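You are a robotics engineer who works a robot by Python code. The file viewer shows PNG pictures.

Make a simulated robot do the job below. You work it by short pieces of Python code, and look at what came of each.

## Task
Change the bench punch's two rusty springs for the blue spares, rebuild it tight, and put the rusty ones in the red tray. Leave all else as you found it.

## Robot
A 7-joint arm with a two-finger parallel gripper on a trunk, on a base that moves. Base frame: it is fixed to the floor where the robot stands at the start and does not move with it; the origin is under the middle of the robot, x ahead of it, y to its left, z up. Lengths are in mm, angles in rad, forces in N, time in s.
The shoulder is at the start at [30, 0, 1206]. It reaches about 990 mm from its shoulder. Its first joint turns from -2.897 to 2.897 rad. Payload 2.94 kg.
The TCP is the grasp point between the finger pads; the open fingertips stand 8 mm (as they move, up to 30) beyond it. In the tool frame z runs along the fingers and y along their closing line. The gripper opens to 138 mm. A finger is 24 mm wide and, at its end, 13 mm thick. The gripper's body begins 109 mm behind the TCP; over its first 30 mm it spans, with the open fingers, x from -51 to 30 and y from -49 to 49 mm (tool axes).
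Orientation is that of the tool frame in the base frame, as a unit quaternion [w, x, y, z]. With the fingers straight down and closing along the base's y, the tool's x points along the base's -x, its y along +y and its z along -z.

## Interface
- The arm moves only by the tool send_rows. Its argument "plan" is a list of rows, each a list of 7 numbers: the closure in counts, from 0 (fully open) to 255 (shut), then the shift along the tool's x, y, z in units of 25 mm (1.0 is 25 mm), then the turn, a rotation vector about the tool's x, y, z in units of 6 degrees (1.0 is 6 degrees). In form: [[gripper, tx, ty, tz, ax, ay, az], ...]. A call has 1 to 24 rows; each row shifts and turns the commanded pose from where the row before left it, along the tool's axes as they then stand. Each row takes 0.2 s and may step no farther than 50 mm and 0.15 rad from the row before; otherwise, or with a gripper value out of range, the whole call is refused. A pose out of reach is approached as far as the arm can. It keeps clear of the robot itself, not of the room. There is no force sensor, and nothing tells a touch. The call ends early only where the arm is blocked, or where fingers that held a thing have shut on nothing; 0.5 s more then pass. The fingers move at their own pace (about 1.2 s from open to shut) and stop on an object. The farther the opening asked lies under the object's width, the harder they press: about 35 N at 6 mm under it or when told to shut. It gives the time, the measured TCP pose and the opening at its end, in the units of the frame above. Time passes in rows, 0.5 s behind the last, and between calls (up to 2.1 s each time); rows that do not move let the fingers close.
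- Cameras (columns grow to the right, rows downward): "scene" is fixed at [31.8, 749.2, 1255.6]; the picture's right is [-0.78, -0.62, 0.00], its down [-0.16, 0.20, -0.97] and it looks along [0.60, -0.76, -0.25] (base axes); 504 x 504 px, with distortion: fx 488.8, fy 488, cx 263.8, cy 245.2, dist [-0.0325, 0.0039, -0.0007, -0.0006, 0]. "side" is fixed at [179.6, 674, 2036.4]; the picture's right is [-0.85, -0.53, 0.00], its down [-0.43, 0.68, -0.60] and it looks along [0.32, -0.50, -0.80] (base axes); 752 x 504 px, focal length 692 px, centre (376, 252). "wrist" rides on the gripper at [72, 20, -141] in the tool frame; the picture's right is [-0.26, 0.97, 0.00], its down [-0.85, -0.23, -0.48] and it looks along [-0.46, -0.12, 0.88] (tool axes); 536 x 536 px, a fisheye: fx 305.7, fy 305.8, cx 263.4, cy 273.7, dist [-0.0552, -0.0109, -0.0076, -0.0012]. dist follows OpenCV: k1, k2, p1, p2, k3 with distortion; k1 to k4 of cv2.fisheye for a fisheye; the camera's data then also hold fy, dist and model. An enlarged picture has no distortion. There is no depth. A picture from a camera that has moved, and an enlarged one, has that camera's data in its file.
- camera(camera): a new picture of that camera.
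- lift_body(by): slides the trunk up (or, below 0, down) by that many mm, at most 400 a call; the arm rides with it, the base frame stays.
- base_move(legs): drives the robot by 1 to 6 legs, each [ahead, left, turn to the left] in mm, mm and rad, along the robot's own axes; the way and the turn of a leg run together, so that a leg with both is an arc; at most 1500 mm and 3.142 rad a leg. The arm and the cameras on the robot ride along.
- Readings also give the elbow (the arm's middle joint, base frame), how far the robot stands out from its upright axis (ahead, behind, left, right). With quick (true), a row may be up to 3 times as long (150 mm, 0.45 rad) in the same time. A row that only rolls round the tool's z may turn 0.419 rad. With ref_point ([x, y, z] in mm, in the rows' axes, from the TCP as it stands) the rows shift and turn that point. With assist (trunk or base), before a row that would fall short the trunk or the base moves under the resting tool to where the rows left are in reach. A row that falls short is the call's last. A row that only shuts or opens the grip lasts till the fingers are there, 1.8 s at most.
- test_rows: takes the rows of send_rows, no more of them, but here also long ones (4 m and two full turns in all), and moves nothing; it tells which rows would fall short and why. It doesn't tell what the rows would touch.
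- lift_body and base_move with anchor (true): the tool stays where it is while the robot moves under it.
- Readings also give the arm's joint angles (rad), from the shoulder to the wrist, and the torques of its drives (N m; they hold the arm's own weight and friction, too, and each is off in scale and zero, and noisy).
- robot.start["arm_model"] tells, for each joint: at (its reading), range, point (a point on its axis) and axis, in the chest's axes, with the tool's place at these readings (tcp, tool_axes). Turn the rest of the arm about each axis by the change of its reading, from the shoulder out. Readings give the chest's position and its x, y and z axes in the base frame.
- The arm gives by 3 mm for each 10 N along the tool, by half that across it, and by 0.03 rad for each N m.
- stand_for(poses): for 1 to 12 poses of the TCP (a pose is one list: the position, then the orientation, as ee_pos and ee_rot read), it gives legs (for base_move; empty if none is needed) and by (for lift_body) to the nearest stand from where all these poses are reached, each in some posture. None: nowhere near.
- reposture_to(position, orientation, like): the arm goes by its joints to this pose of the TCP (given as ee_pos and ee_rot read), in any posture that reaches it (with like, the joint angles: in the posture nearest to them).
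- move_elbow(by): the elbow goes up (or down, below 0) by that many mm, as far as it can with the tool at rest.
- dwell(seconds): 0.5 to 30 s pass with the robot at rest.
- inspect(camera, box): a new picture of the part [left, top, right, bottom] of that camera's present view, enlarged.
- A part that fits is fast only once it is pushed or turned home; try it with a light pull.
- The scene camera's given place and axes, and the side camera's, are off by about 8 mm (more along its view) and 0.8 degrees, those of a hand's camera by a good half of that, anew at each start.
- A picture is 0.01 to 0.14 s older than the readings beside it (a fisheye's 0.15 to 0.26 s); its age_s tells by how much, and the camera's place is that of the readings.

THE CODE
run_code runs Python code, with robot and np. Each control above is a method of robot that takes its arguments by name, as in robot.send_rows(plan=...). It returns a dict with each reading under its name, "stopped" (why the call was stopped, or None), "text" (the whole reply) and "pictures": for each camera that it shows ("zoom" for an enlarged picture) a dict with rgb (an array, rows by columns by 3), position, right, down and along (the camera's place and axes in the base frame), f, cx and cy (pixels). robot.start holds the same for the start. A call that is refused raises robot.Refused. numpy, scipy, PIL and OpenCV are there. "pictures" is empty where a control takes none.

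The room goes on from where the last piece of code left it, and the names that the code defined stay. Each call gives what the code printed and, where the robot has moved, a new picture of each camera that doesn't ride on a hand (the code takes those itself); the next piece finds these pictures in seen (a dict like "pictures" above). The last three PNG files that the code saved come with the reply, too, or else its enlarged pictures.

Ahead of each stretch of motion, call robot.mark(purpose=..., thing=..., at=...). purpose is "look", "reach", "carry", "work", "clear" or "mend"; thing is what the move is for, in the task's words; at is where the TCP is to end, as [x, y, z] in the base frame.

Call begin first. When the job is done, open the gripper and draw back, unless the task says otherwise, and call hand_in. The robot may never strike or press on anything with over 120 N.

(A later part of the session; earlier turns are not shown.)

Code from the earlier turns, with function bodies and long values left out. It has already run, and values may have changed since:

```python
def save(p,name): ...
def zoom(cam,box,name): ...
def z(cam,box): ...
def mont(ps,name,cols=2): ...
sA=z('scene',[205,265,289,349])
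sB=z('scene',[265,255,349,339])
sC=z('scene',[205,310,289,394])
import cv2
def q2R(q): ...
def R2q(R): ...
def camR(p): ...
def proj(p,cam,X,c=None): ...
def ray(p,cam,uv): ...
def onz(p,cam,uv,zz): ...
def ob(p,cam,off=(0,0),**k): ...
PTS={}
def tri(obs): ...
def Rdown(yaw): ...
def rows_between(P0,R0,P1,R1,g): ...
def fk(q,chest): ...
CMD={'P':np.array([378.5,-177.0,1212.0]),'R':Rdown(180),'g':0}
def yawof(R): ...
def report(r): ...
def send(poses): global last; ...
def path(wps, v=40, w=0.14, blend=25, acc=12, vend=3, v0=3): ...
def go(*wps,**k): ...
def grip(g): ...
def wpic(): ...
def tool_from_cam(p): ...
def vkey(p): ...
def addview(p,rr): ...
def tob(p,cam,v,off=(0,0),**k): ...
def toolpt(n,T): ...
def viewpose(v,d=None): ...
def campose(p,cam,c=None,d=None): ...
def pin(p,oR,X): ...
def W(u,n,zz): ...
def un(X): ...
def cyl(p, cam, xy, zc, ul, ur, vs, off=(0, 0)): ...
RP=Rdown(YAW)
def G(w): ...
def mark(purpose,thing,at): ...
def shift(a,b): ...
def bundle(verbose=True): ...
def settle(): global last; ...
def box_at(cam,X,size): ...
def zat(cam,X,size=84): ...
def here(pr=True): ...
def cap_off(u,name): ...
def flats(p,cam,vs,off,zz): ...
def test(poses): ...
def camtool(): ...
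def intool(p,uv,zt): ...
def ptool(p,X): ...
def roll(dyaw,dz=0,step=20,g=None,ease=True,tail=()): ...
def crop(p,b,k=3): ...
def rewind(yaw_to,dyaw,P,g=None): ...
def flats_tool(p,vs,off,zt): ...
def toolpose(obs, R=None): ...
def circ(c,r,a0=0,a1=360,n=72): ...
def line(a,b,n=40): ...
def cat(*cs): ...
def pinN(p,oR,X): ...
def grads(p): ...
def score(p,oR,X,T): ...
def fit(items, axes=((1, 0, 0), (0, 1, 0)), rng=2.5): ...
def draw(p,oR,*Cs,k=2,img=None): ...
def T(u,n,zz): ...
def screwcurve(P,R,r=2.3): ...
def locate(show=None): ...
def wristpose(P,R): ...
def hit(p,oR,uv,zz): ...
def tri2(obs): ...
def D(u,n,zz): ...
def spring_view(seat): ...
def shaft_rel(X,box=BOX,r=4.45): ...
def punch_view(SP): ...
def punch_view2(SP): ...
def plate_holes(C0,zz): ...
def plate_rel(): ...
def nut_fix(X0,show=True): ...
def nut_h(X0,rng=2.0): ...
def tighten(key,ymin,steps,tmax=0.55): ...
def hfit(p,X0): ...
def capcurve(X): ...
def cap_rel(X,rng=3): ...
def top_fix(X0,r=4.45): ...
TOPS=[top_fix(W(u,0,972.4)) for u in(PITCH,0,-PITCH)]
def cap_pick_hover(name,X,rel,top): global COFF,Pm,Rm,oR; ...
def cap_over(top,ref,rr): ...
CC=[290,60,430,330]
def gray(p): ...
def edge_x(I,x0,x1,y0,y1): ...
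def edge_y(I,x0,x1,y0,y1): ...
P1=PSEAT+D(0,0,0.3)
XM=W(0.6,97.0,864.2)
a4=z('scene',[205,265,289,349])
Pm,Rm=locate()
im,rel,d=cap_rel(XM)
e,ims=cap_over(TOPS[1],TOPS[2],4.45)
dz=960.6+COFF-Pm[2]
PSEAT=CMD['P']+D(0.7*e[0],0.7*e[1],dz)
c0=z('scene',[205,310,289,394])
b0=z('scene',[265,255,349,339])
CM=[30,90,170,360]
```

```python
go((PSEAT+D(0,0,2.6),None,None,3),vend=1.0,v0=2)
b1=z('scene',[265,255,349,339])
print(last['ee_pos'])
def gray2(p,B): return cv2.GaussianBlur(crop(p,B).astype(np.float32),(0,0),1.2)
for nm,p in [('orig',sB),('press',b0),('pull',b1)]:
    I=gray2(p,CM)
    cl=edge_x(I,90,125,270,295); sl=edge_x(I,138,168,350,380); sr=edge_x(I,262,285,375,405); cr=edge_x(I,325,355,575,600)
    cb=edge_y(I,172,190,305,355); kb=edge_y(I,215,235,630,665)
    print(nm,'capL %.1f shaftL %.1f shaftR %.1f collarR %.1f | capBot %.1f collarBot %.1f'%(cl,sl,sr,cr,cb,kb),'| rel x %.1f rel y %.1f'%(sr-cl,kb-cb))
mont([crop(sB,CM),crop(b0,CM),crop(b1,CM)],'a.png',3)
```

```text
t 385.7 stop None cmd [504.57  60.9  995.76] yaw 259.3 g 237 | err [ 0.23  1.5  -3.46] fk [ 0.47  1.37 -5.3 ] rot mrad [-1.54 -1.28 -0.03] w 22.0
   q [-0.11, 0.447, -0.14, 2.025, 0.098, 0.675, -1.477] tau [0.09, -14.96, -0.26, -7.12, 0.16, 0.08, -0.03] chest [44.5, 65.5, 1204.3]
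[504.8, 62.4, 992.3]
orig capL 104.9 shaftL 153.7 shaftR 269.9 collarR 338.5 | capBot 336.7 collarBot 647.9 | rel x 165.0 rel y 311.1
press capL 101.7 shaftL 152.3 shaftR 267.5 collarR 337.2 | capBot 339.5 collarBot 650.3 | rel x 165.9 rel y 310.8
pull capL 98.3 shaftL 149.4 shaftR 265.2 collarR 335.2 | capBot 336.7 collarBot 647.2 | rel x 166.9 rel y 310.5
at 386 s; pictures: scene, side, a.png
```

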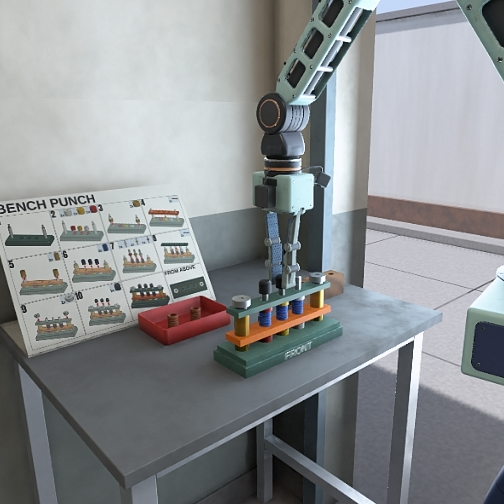

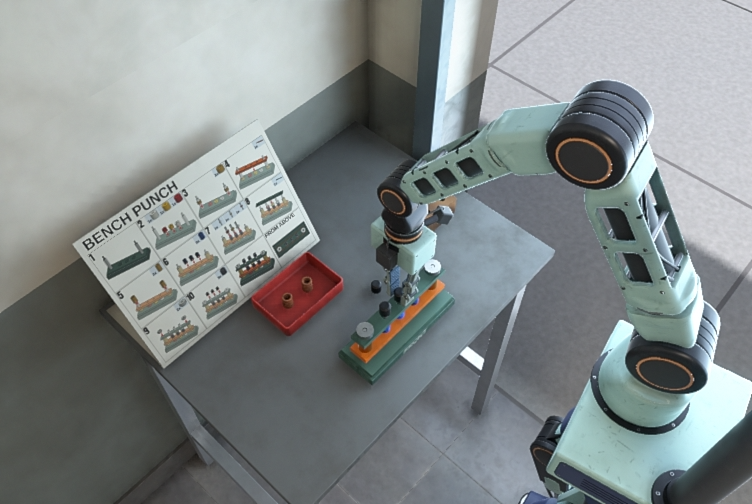

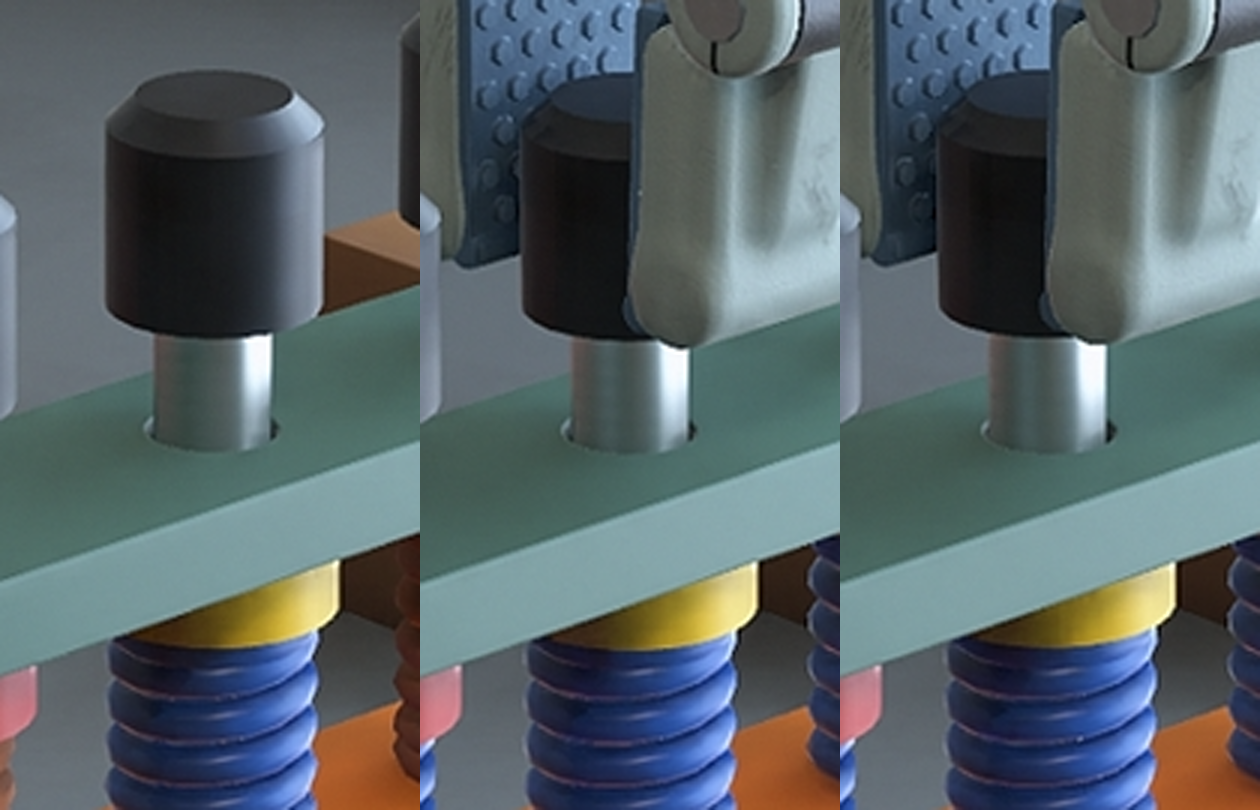

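```python
mark('clear','middle black cap',PSEAT+D(0,0,38))
P1=PSEAT+D(0,0,0.6)
send([(P1,RP,CMD['g']),(P1,RP,G(36))])
XR=W(-41.8,97.9,864.2)
mark('reach','right black cap',W(-41.8,97.9,873))
go((P1+D(0,0,12),None,None,12),(P1+D(0,0,49),),(W(-41.2,97.3,1042),),(W(-41.2,97.3,904.5),),blend=23)
settle(); Pm,Rm=locate(); oR=wristpose(Pm,Rm)
im,rel,d=cap_rel(XR)
b2=z('scene',[265,255,349,339])
mont([cv2.resize(im,(810,810)),crop(b2,CM)],'a.png',2)
```

```text
t 386.3 stop None cmd [504.57  60.9  993.76] yaw 259.3 g 189 | err [ 0.23  1.5  -2.26] fk [ 0.66  1.24 -3.95] rot mrad [-1.54 -1.28 -0.03] w 35.9
   q [-0.11, 0.449, -0.14, 2.025, 0.098, 0.672, -1.477] tau [-0.4, -13.87, -0.38, -6.84, 0.15, -0.03, 0.03] chest [44.3, 65.5, 1204.5]
t 388.9 stop None cmd [592.7    2.06 904.5 ] yaw 259.3 g 189 | err [-1.3  -1.16 -2.4 ] fk [ 0.35 -0.2  -3.31] rot mrad [-1.54 -1.28 -0.03] w 35.9
   q [0.031, 0.805, -0.124, 1.689, 0.148, 0.654, -1.62] tau [-0.48, -18.06, -0.67, -6.38, 0.25, -0.03, 0.02] chest [44.4, 65.5, 1204.7]
   located TCP [-43.48  97.65 903.5 ] reading [-43.8   98.37 902.25] minus cmd [-2.28  0.35 -1.  ] rot(u,n,z) mrad [-4.06 -0.51 -1.26]
cap [-42.23  98.33 864.2 ] rel [  1.24   0.69 -39.3 ]
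at 389 s; pictures: scene, side, a.png
```

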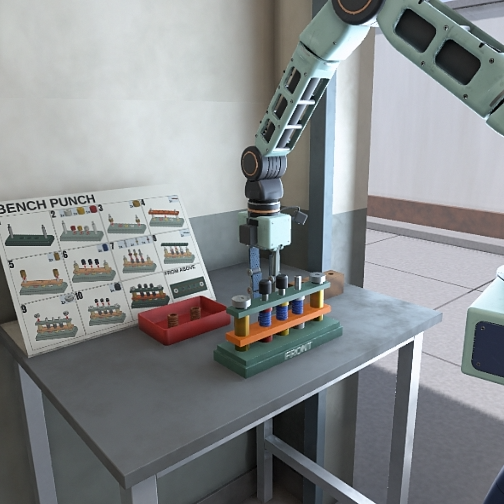

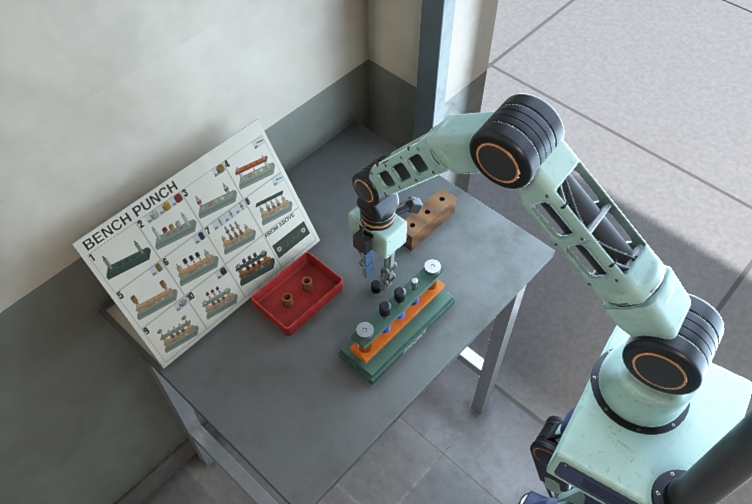

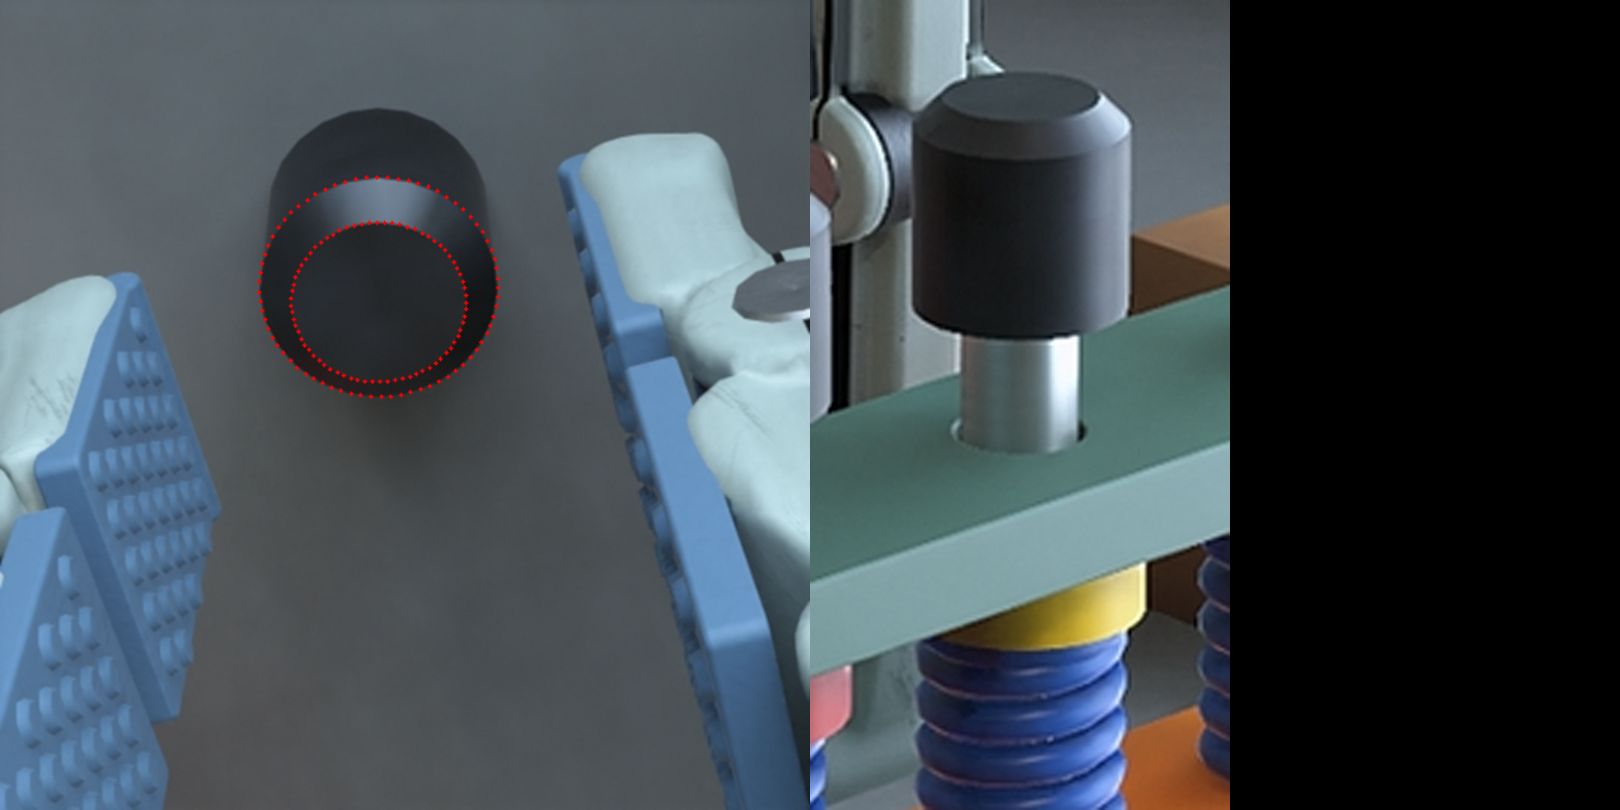

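```python
TOPS[2]=top_fix(TOPS[2])
cap_pick_hover('right black cap',XR+d,rel,TOPS[2]+D(0.7,-0.6,0))
e,ims=cap_over(TOPS[2],PTS['nutR'],4.35)
print('COFF',COFF,'cap bottom',Pm[2]-COFF)
mont([cv2.resize(i['rgb'] if isinstance(i,dict) else i,(700,700)) for i in ims],'a.png',2)
```

```text
top [-41.46   0.76 972.38]
t 390.5 stop None cmd [593.42   2.94 874.3 ] yaw 259.3 g 189 | err [-0.82  1.96 -3.7 ] fk [ 0.02  2.63 -4.12] rot mrad [-1.54 -1.28 -0.03] w 35.9
   q [0.017, 0.869, -0.134, 1.677, 0.182, 0.606, -1.639] tau [0.62, -18.51, -0.77, -6.02, 0.11, -0.08, -0.1] chest [44.4, 65.6, 1203.8]
   located TCP [-40.11  97.43 872.33] reading [-38.66  97.26 871.33] minus cmd [ 0.1  -0.42 -1.97] rot(u,n,z) mrad [-2.24  1.22  0.64]
cap [-41.92  97.87 864.2 ] rel [-1.81  0.44 -8.13]
t 392.2 stop None cmd [593.73   2.88 874.3 ] yaw 259.3 g 237 | err [-0.83  0.32 -3.  ] fk [-1.25  1.23 -2.46] rot mrad [-1.54 -1.28 -0.03] w 22.3
   q [0.019, 0.869, -0.133, 1.677, 0.182, 0.606, -1.639] tau [-0.51, -18.56, -0.78, -6.37, 0.15, -0.04, 0.03] chest [43.5, 64.6, 1205.5]
   located TCP [-40.31  97.96 872.34] reading [-38.96  97.85 871.34] minus cmd [-0.11 -0.2  -1.96] rot(u,n,z) mrad [-2.49  1.24  0.76]
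t 395.7 stop None cmd [ 497.53   20.51 1007.74] yaw 259.3 g 237 | err [ 0.57  0.89 -1.94] fk [-0.44  0.62 -2.28] rot mrad [ 0.26  2.82 -0.03] w 22.3
   q [-0.052, 0.415, -0.183, 2.03, 0.115, 0.71, -1.588] tau [-0.01, -13.05, -0.41, -7.12, 0.22, -0.1, -0.02] chest [43.5, 64.6, 1205.9]
   located TCP [ -40.93    1.48 1005.97] reading [ -41.31    1.65 1006.07] minus cmd [-0.17  1.12 -1.77] rot(u,n,z) mrad [ 2.63  0.34 -0.31]
cap [-42.     1.36 997.43] rel [-1.07 -0.12 -8.54]
frame shift [0.1  0.66 0.  ] needed [  0.64   0.06 -25.05]
COFF 30.33950139709134 cap bottom 975.6331236685461
at 396 s; pictures: scene, side, a.png
```

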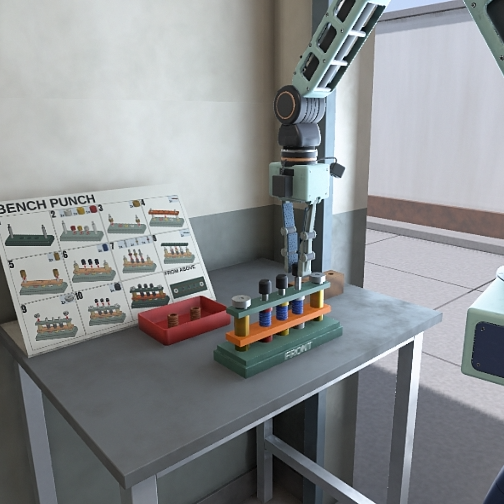

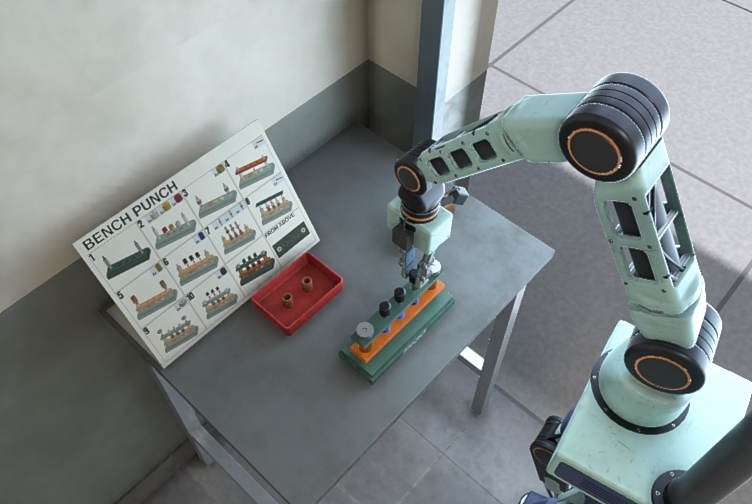

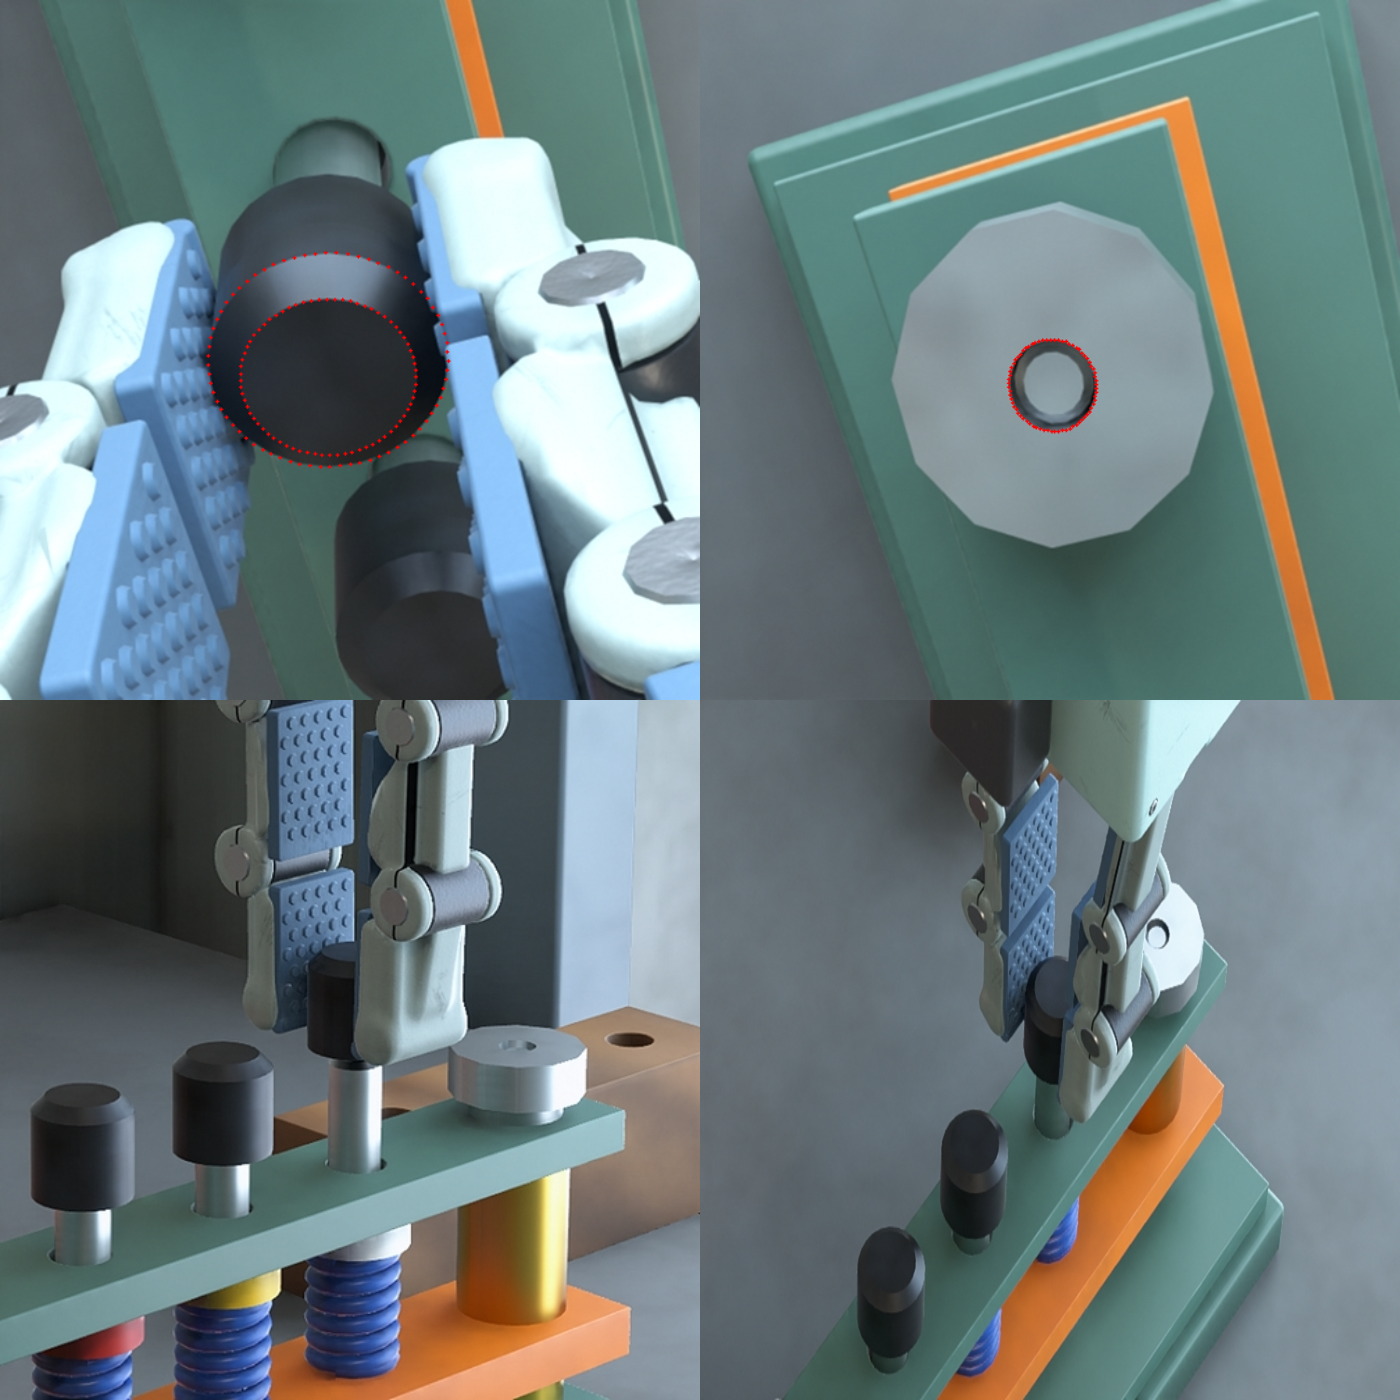

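```python
dz=960.6+COFF-Pm[2]
PSEAT=CMD['P']+D(0.35,-0.25,dz)
mark('work','right black cap',PSEAT)
go((CMD['P']+D(0.35,-0.25,-2),None,None,2),(PSEAT+D(0,0,-7),None,None,2.5),vend=2,v0=2,blend=1)
c0=z('scene',[205,310,289,394]); b0=z('scene',[265,255,349,339])
print(last['ee_pos'],PSEAT,shift(sC,c0))
CR=[127,63,267,333]
mont([crop(sB,CR),crop(b0,CR)],'a.png',3)
```

```text
t 398.3 stop None cmd [497.35  20.9  985.71] yaw 259.3 g 237 | err [1.05 2.   5.79] fk [0.87 0.68 5.59] rot mrad [ 1.54  1.28 -0.03] w 22.3
   q [-0.045, 0.447, -0.175, 2.035, 0.122, 0.67, -1.593] tau [-0.22, -5.82, 0.21, -3.3, 0.28, -0.68, 0.01] chest [43.0, 65.4, 1206.7]
[498.4, 22.9, 991.5] [497.35  20.9  992.71] ((0.029875127983416405, -0.012796153037299973), 0.7346940226852894)
at 398 s; pictures: scene, side, a.png
```

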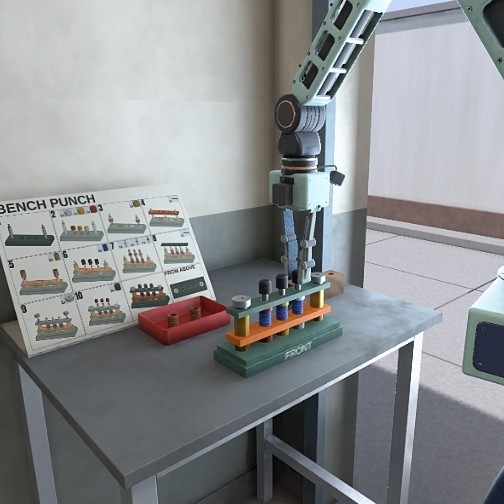

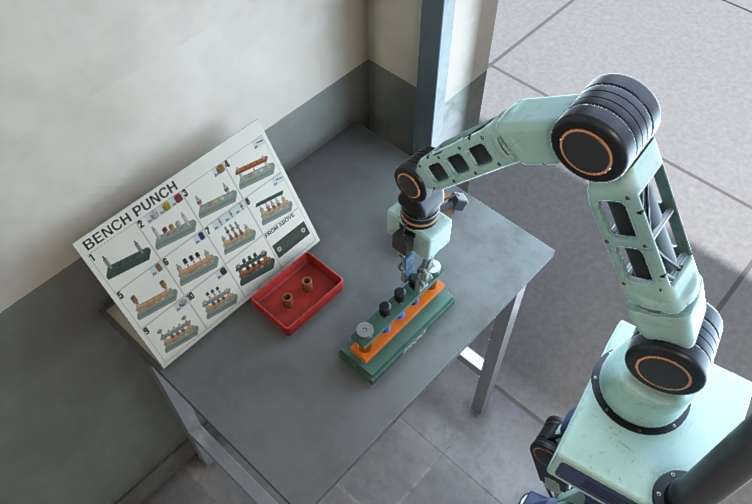

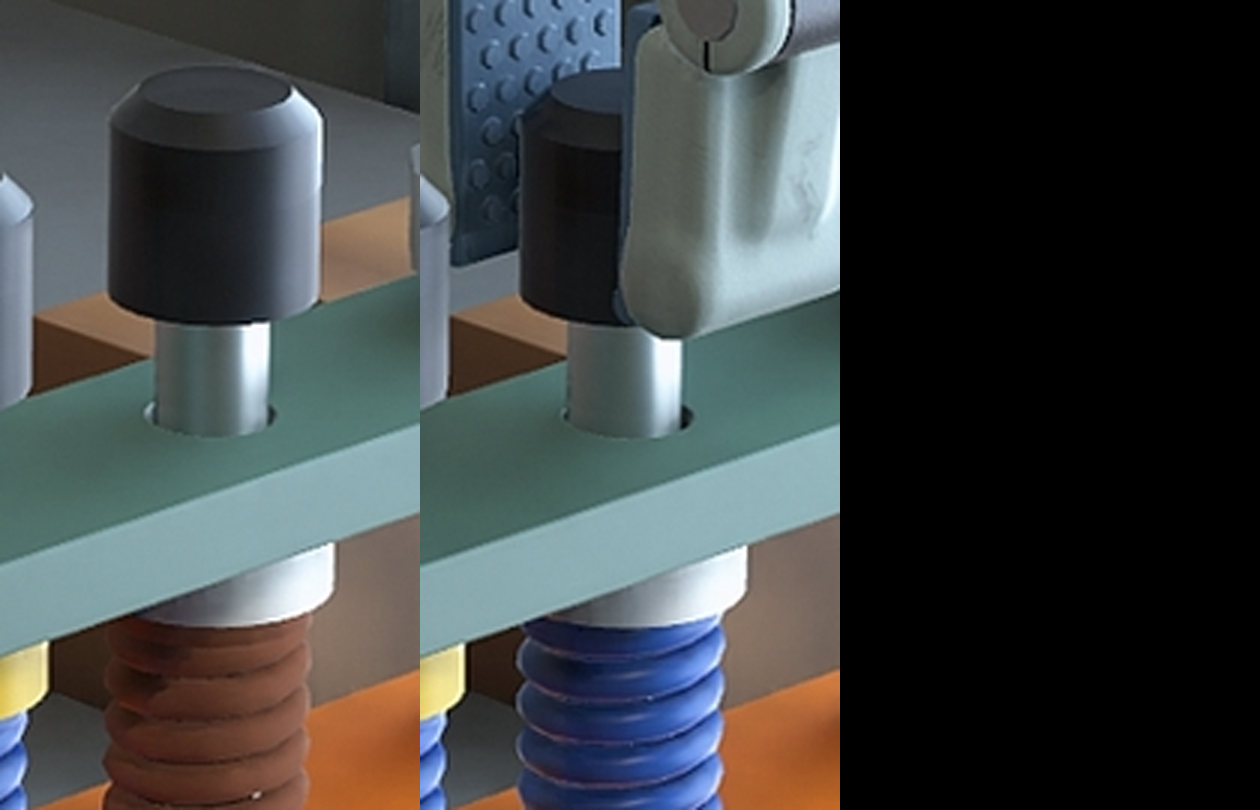

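```python
go((PSEAT+D(0,0,2.6),None,None,3),vend=1.0,v0=2)
b1=z('scene',[265,255,349,339])
print(last['ee_pos'])
def meas(lst):
  for nm,p in lst:
    I=gray2(p,CR)
    cl=edge_x(I,90,120,255,280); sl=edge_x(I,138,165,335,350); sr=edge_x(I,255,280,360,395); cr=edge_x(I,318,345,560,585)
    cb=edge_y(I,170,188,305,340); kb=edge_y(I,215,235,612,640)
    print(nm,'capL %.1f shaftL %.1f shaftR %.1f collarR %.1f | capBot %.1f collarBot %.1f'%(cl,sl,sr,cr,cb,kb),'| rel x %.1f rel y %.1f'%(sr-cl,kb-cb))
meas([('orig',sB),('press',b0),('pull',b1)])
mont([crop(sB,CR),crop(b0,CR),crop(b1,CR)],'a.png',3)
```

```text
t 399.5 stop None cmd [497.35  20.9  995.31] yaw 259.3 g 237 | err [ 0.85  2.1  -3.31] fk [ 0.4   0.16 -3.18] rot mrad [ 1.8   4.09 -0.03] w 22.3
   q [-0.045, 0.442, -0.175, 2.037, 0.12, 0.675, -1.59] tau [-0.1, -14.55, -0.57, -6.48, 0.23, -0.1, 0.0] chest [43.9, 64.8, 1205.9]
[498.2, 23.0, 992.0]
orig capL 107.6 shaftL 154.8 shaftR 267.7 collarR 333.4 | capBot 323.3 collarBot 626.7 | rel x 160.1 rel y 303.5
press capL 99.6 shaftL 146.7 shaftR 260.4 collarR 326.2 | capBot 324.9 collarBot 626.8 | rel x 160.8 rel y 301.9
pull capL 101.4 shaftL 149.2 shaftR 262.4 collarR 329.1 | capBot 320.5 collarBot 623.6 | rel x 161.0 rel y 303.0
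at 400 s; pictures: scene, side, a.png
```

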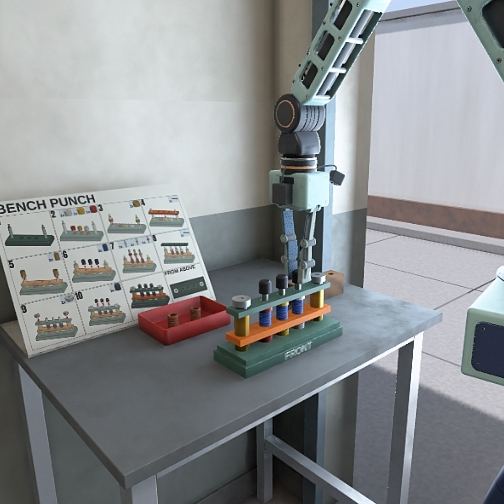

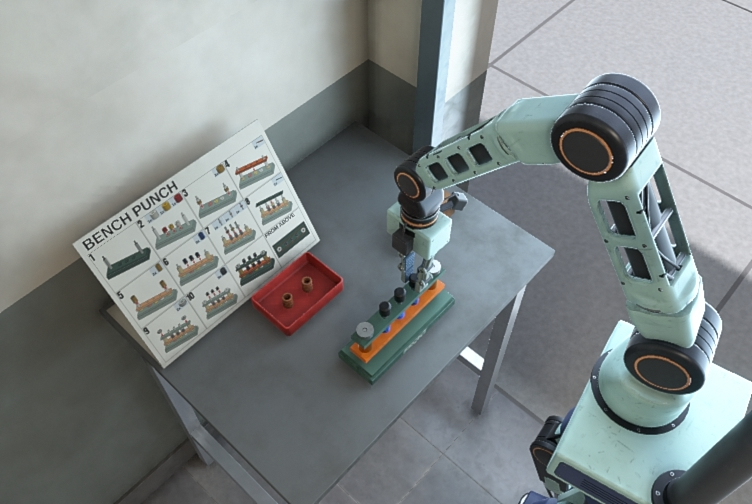

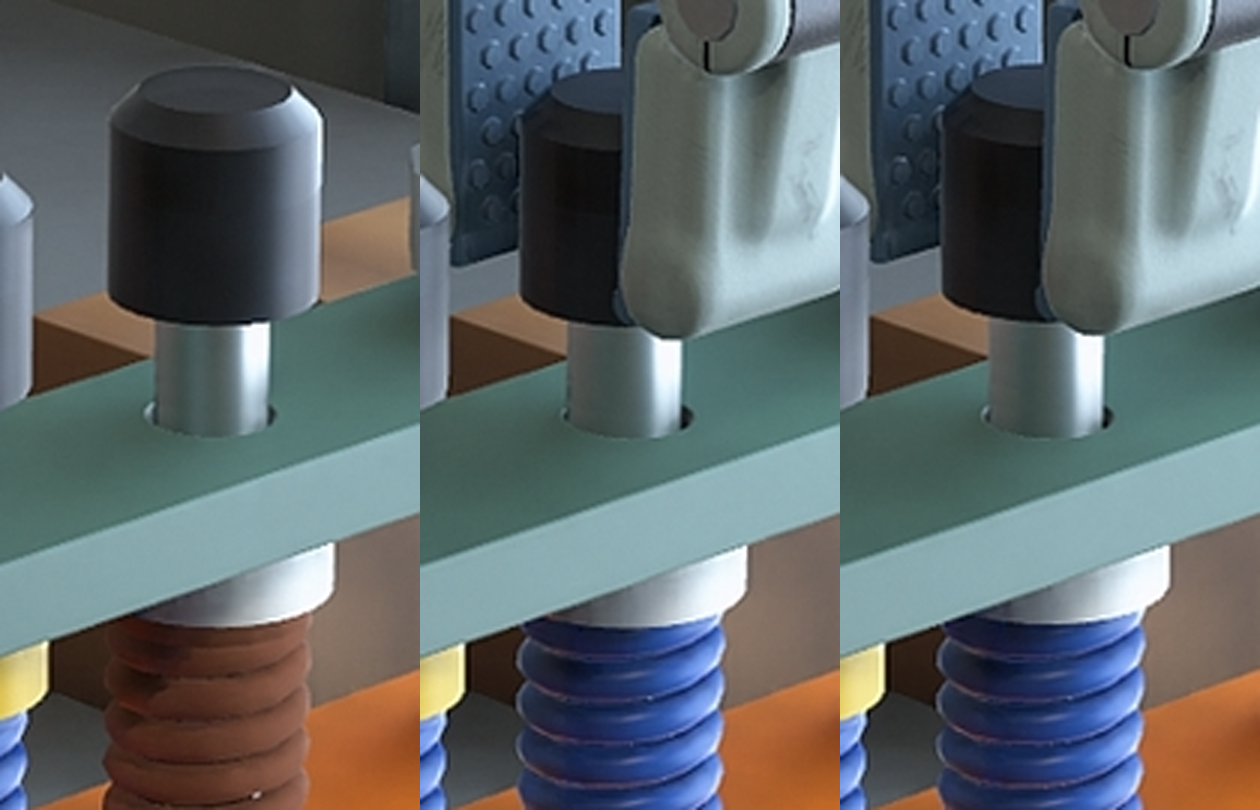

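```python
P1=PSEAT+D(0,0,0.6)
PE=P1+D(0,-40,150)
mark('clear','right black cap',PE)
send([(P1,RP,CMD['g']),(P1,RP,G(36))])
go((P1+D(0,0,12),None,None,12),(P1+D(0,0,70),None,G(60)),(PE,None,0),blend=25)
fA=z('scene',[205,265,289,349]); fB=z('scene',[265,255,349,339]); fC=z('scene',[205,310,289,394])
print(shift(sC,fC))
meas([('orig',sB),('final',fB)])
mont([sA,sB,sC,fA,fB,fC],'a.png',3)
s0=robot.start['pictures']['side']['rgb']; s1=robot.camera(camera='side')['pictures']['side']['rgb']
mont([cv2.resize(s[110:400,70:480],None,fx=1.9,fy=1.9,interpolation=cv2.INTER_CUBIC) for s in (s0,s1)],'b.png',2)
mont([z('side',[245,245,350,340]),z('scene',[0,180,215,360])],'c.png',2)
```

```text
t 400.2 stop None cmd [497.35  20.9  993.31] yaw 259.3 g 189 | err [ 0.85  2.1  -2.01] fk [-0.1   1.01 -2.05] rot mrad [ 1.8   4.09 -0.03] w 35.9
   q [-0.045, 0.443, -0.173, 2.039, 0.12, 0.672, -1.59] tau [-0.37, -13.19, -0.59, -6.58, 0.2, 0.0, 0.01] chest [43.8, 64.8, 1206.0]
t 402.2 stop None cmd [ 458.05   28.33 1143.31] yaw 259.3 g 0 | err [ 0.55 -0.63 -4.31] fk [-0.46 -0.51 -3.87] rot mrad [ 1.28 -1.54 -0.03] w 137.9
   q [-0.079, 0.094, -0.187, 2.016, 0.023, 1.033, -1.503] tau [0.11, -9.11, -0.45, -8.69, 0.21, 0.0, -0.07] chest [43.8, 64.8, 1206.0]
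((0.05203768788558705, -0.021824847307868822), 0.738968304824084)
orig capL 107.6 shaftL 154.8 shaftR 267.7 collarR 333.4 | capBot 323.3 collarBot 626.7 | rel x 160.1 rel y 303.5
final capL 103.6 shaftL 151.2 shaftR 263.8 collarR 329.2 | capBot 325.5 collarBot 628.8 | rel x 160.3 rel y 303.3
at 402 s; pictures: scene, side, a.png, b.png, c.png
```

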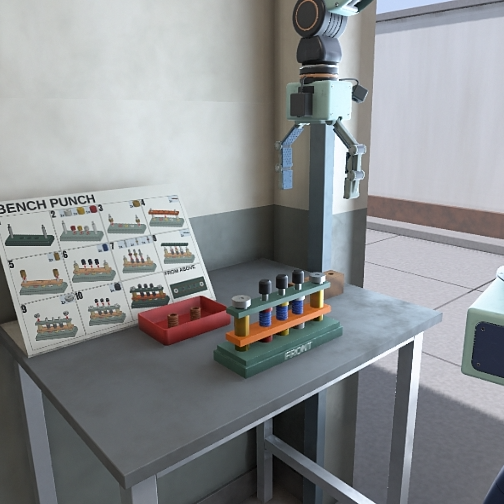

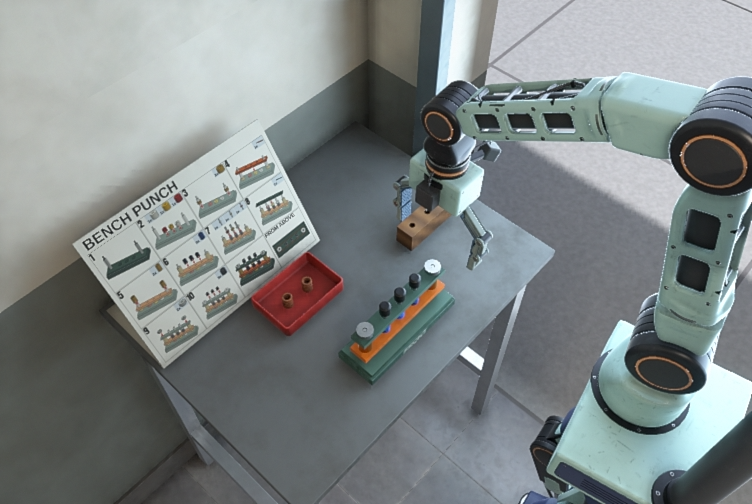

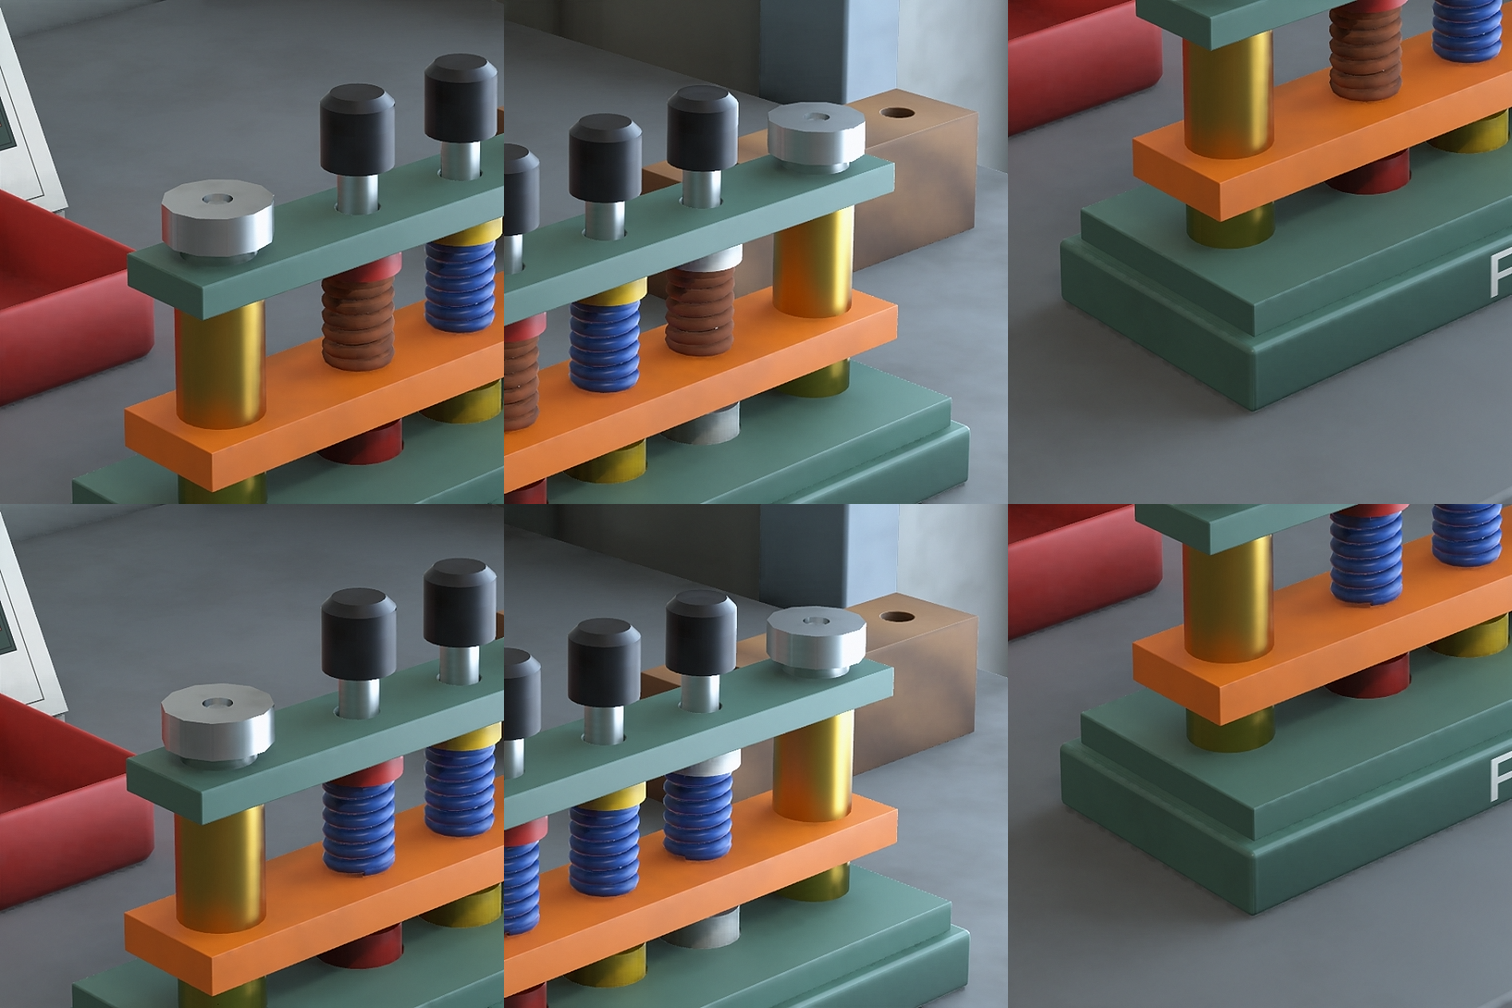

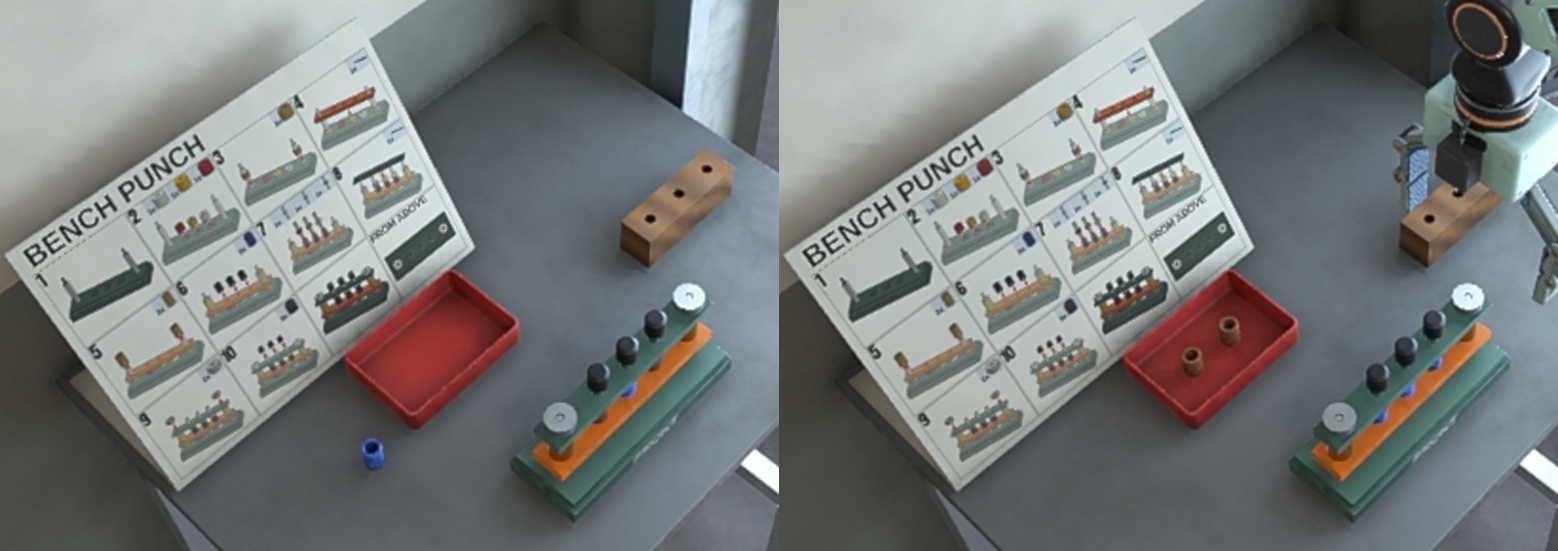

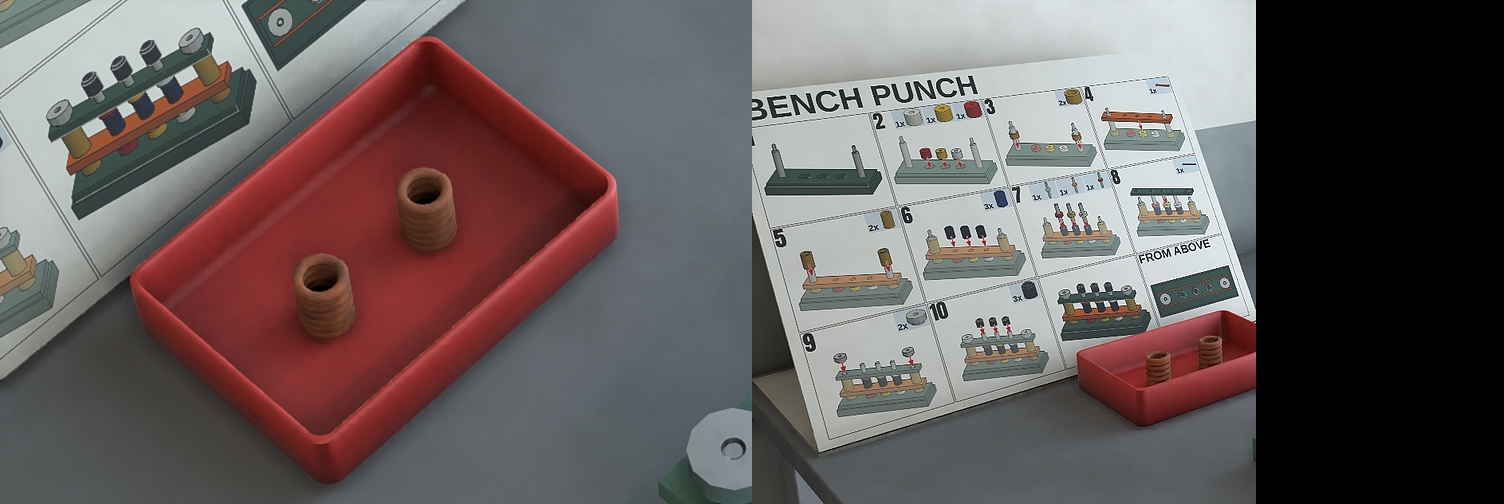

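Request:
hand_in()

```text
Handed in.
```

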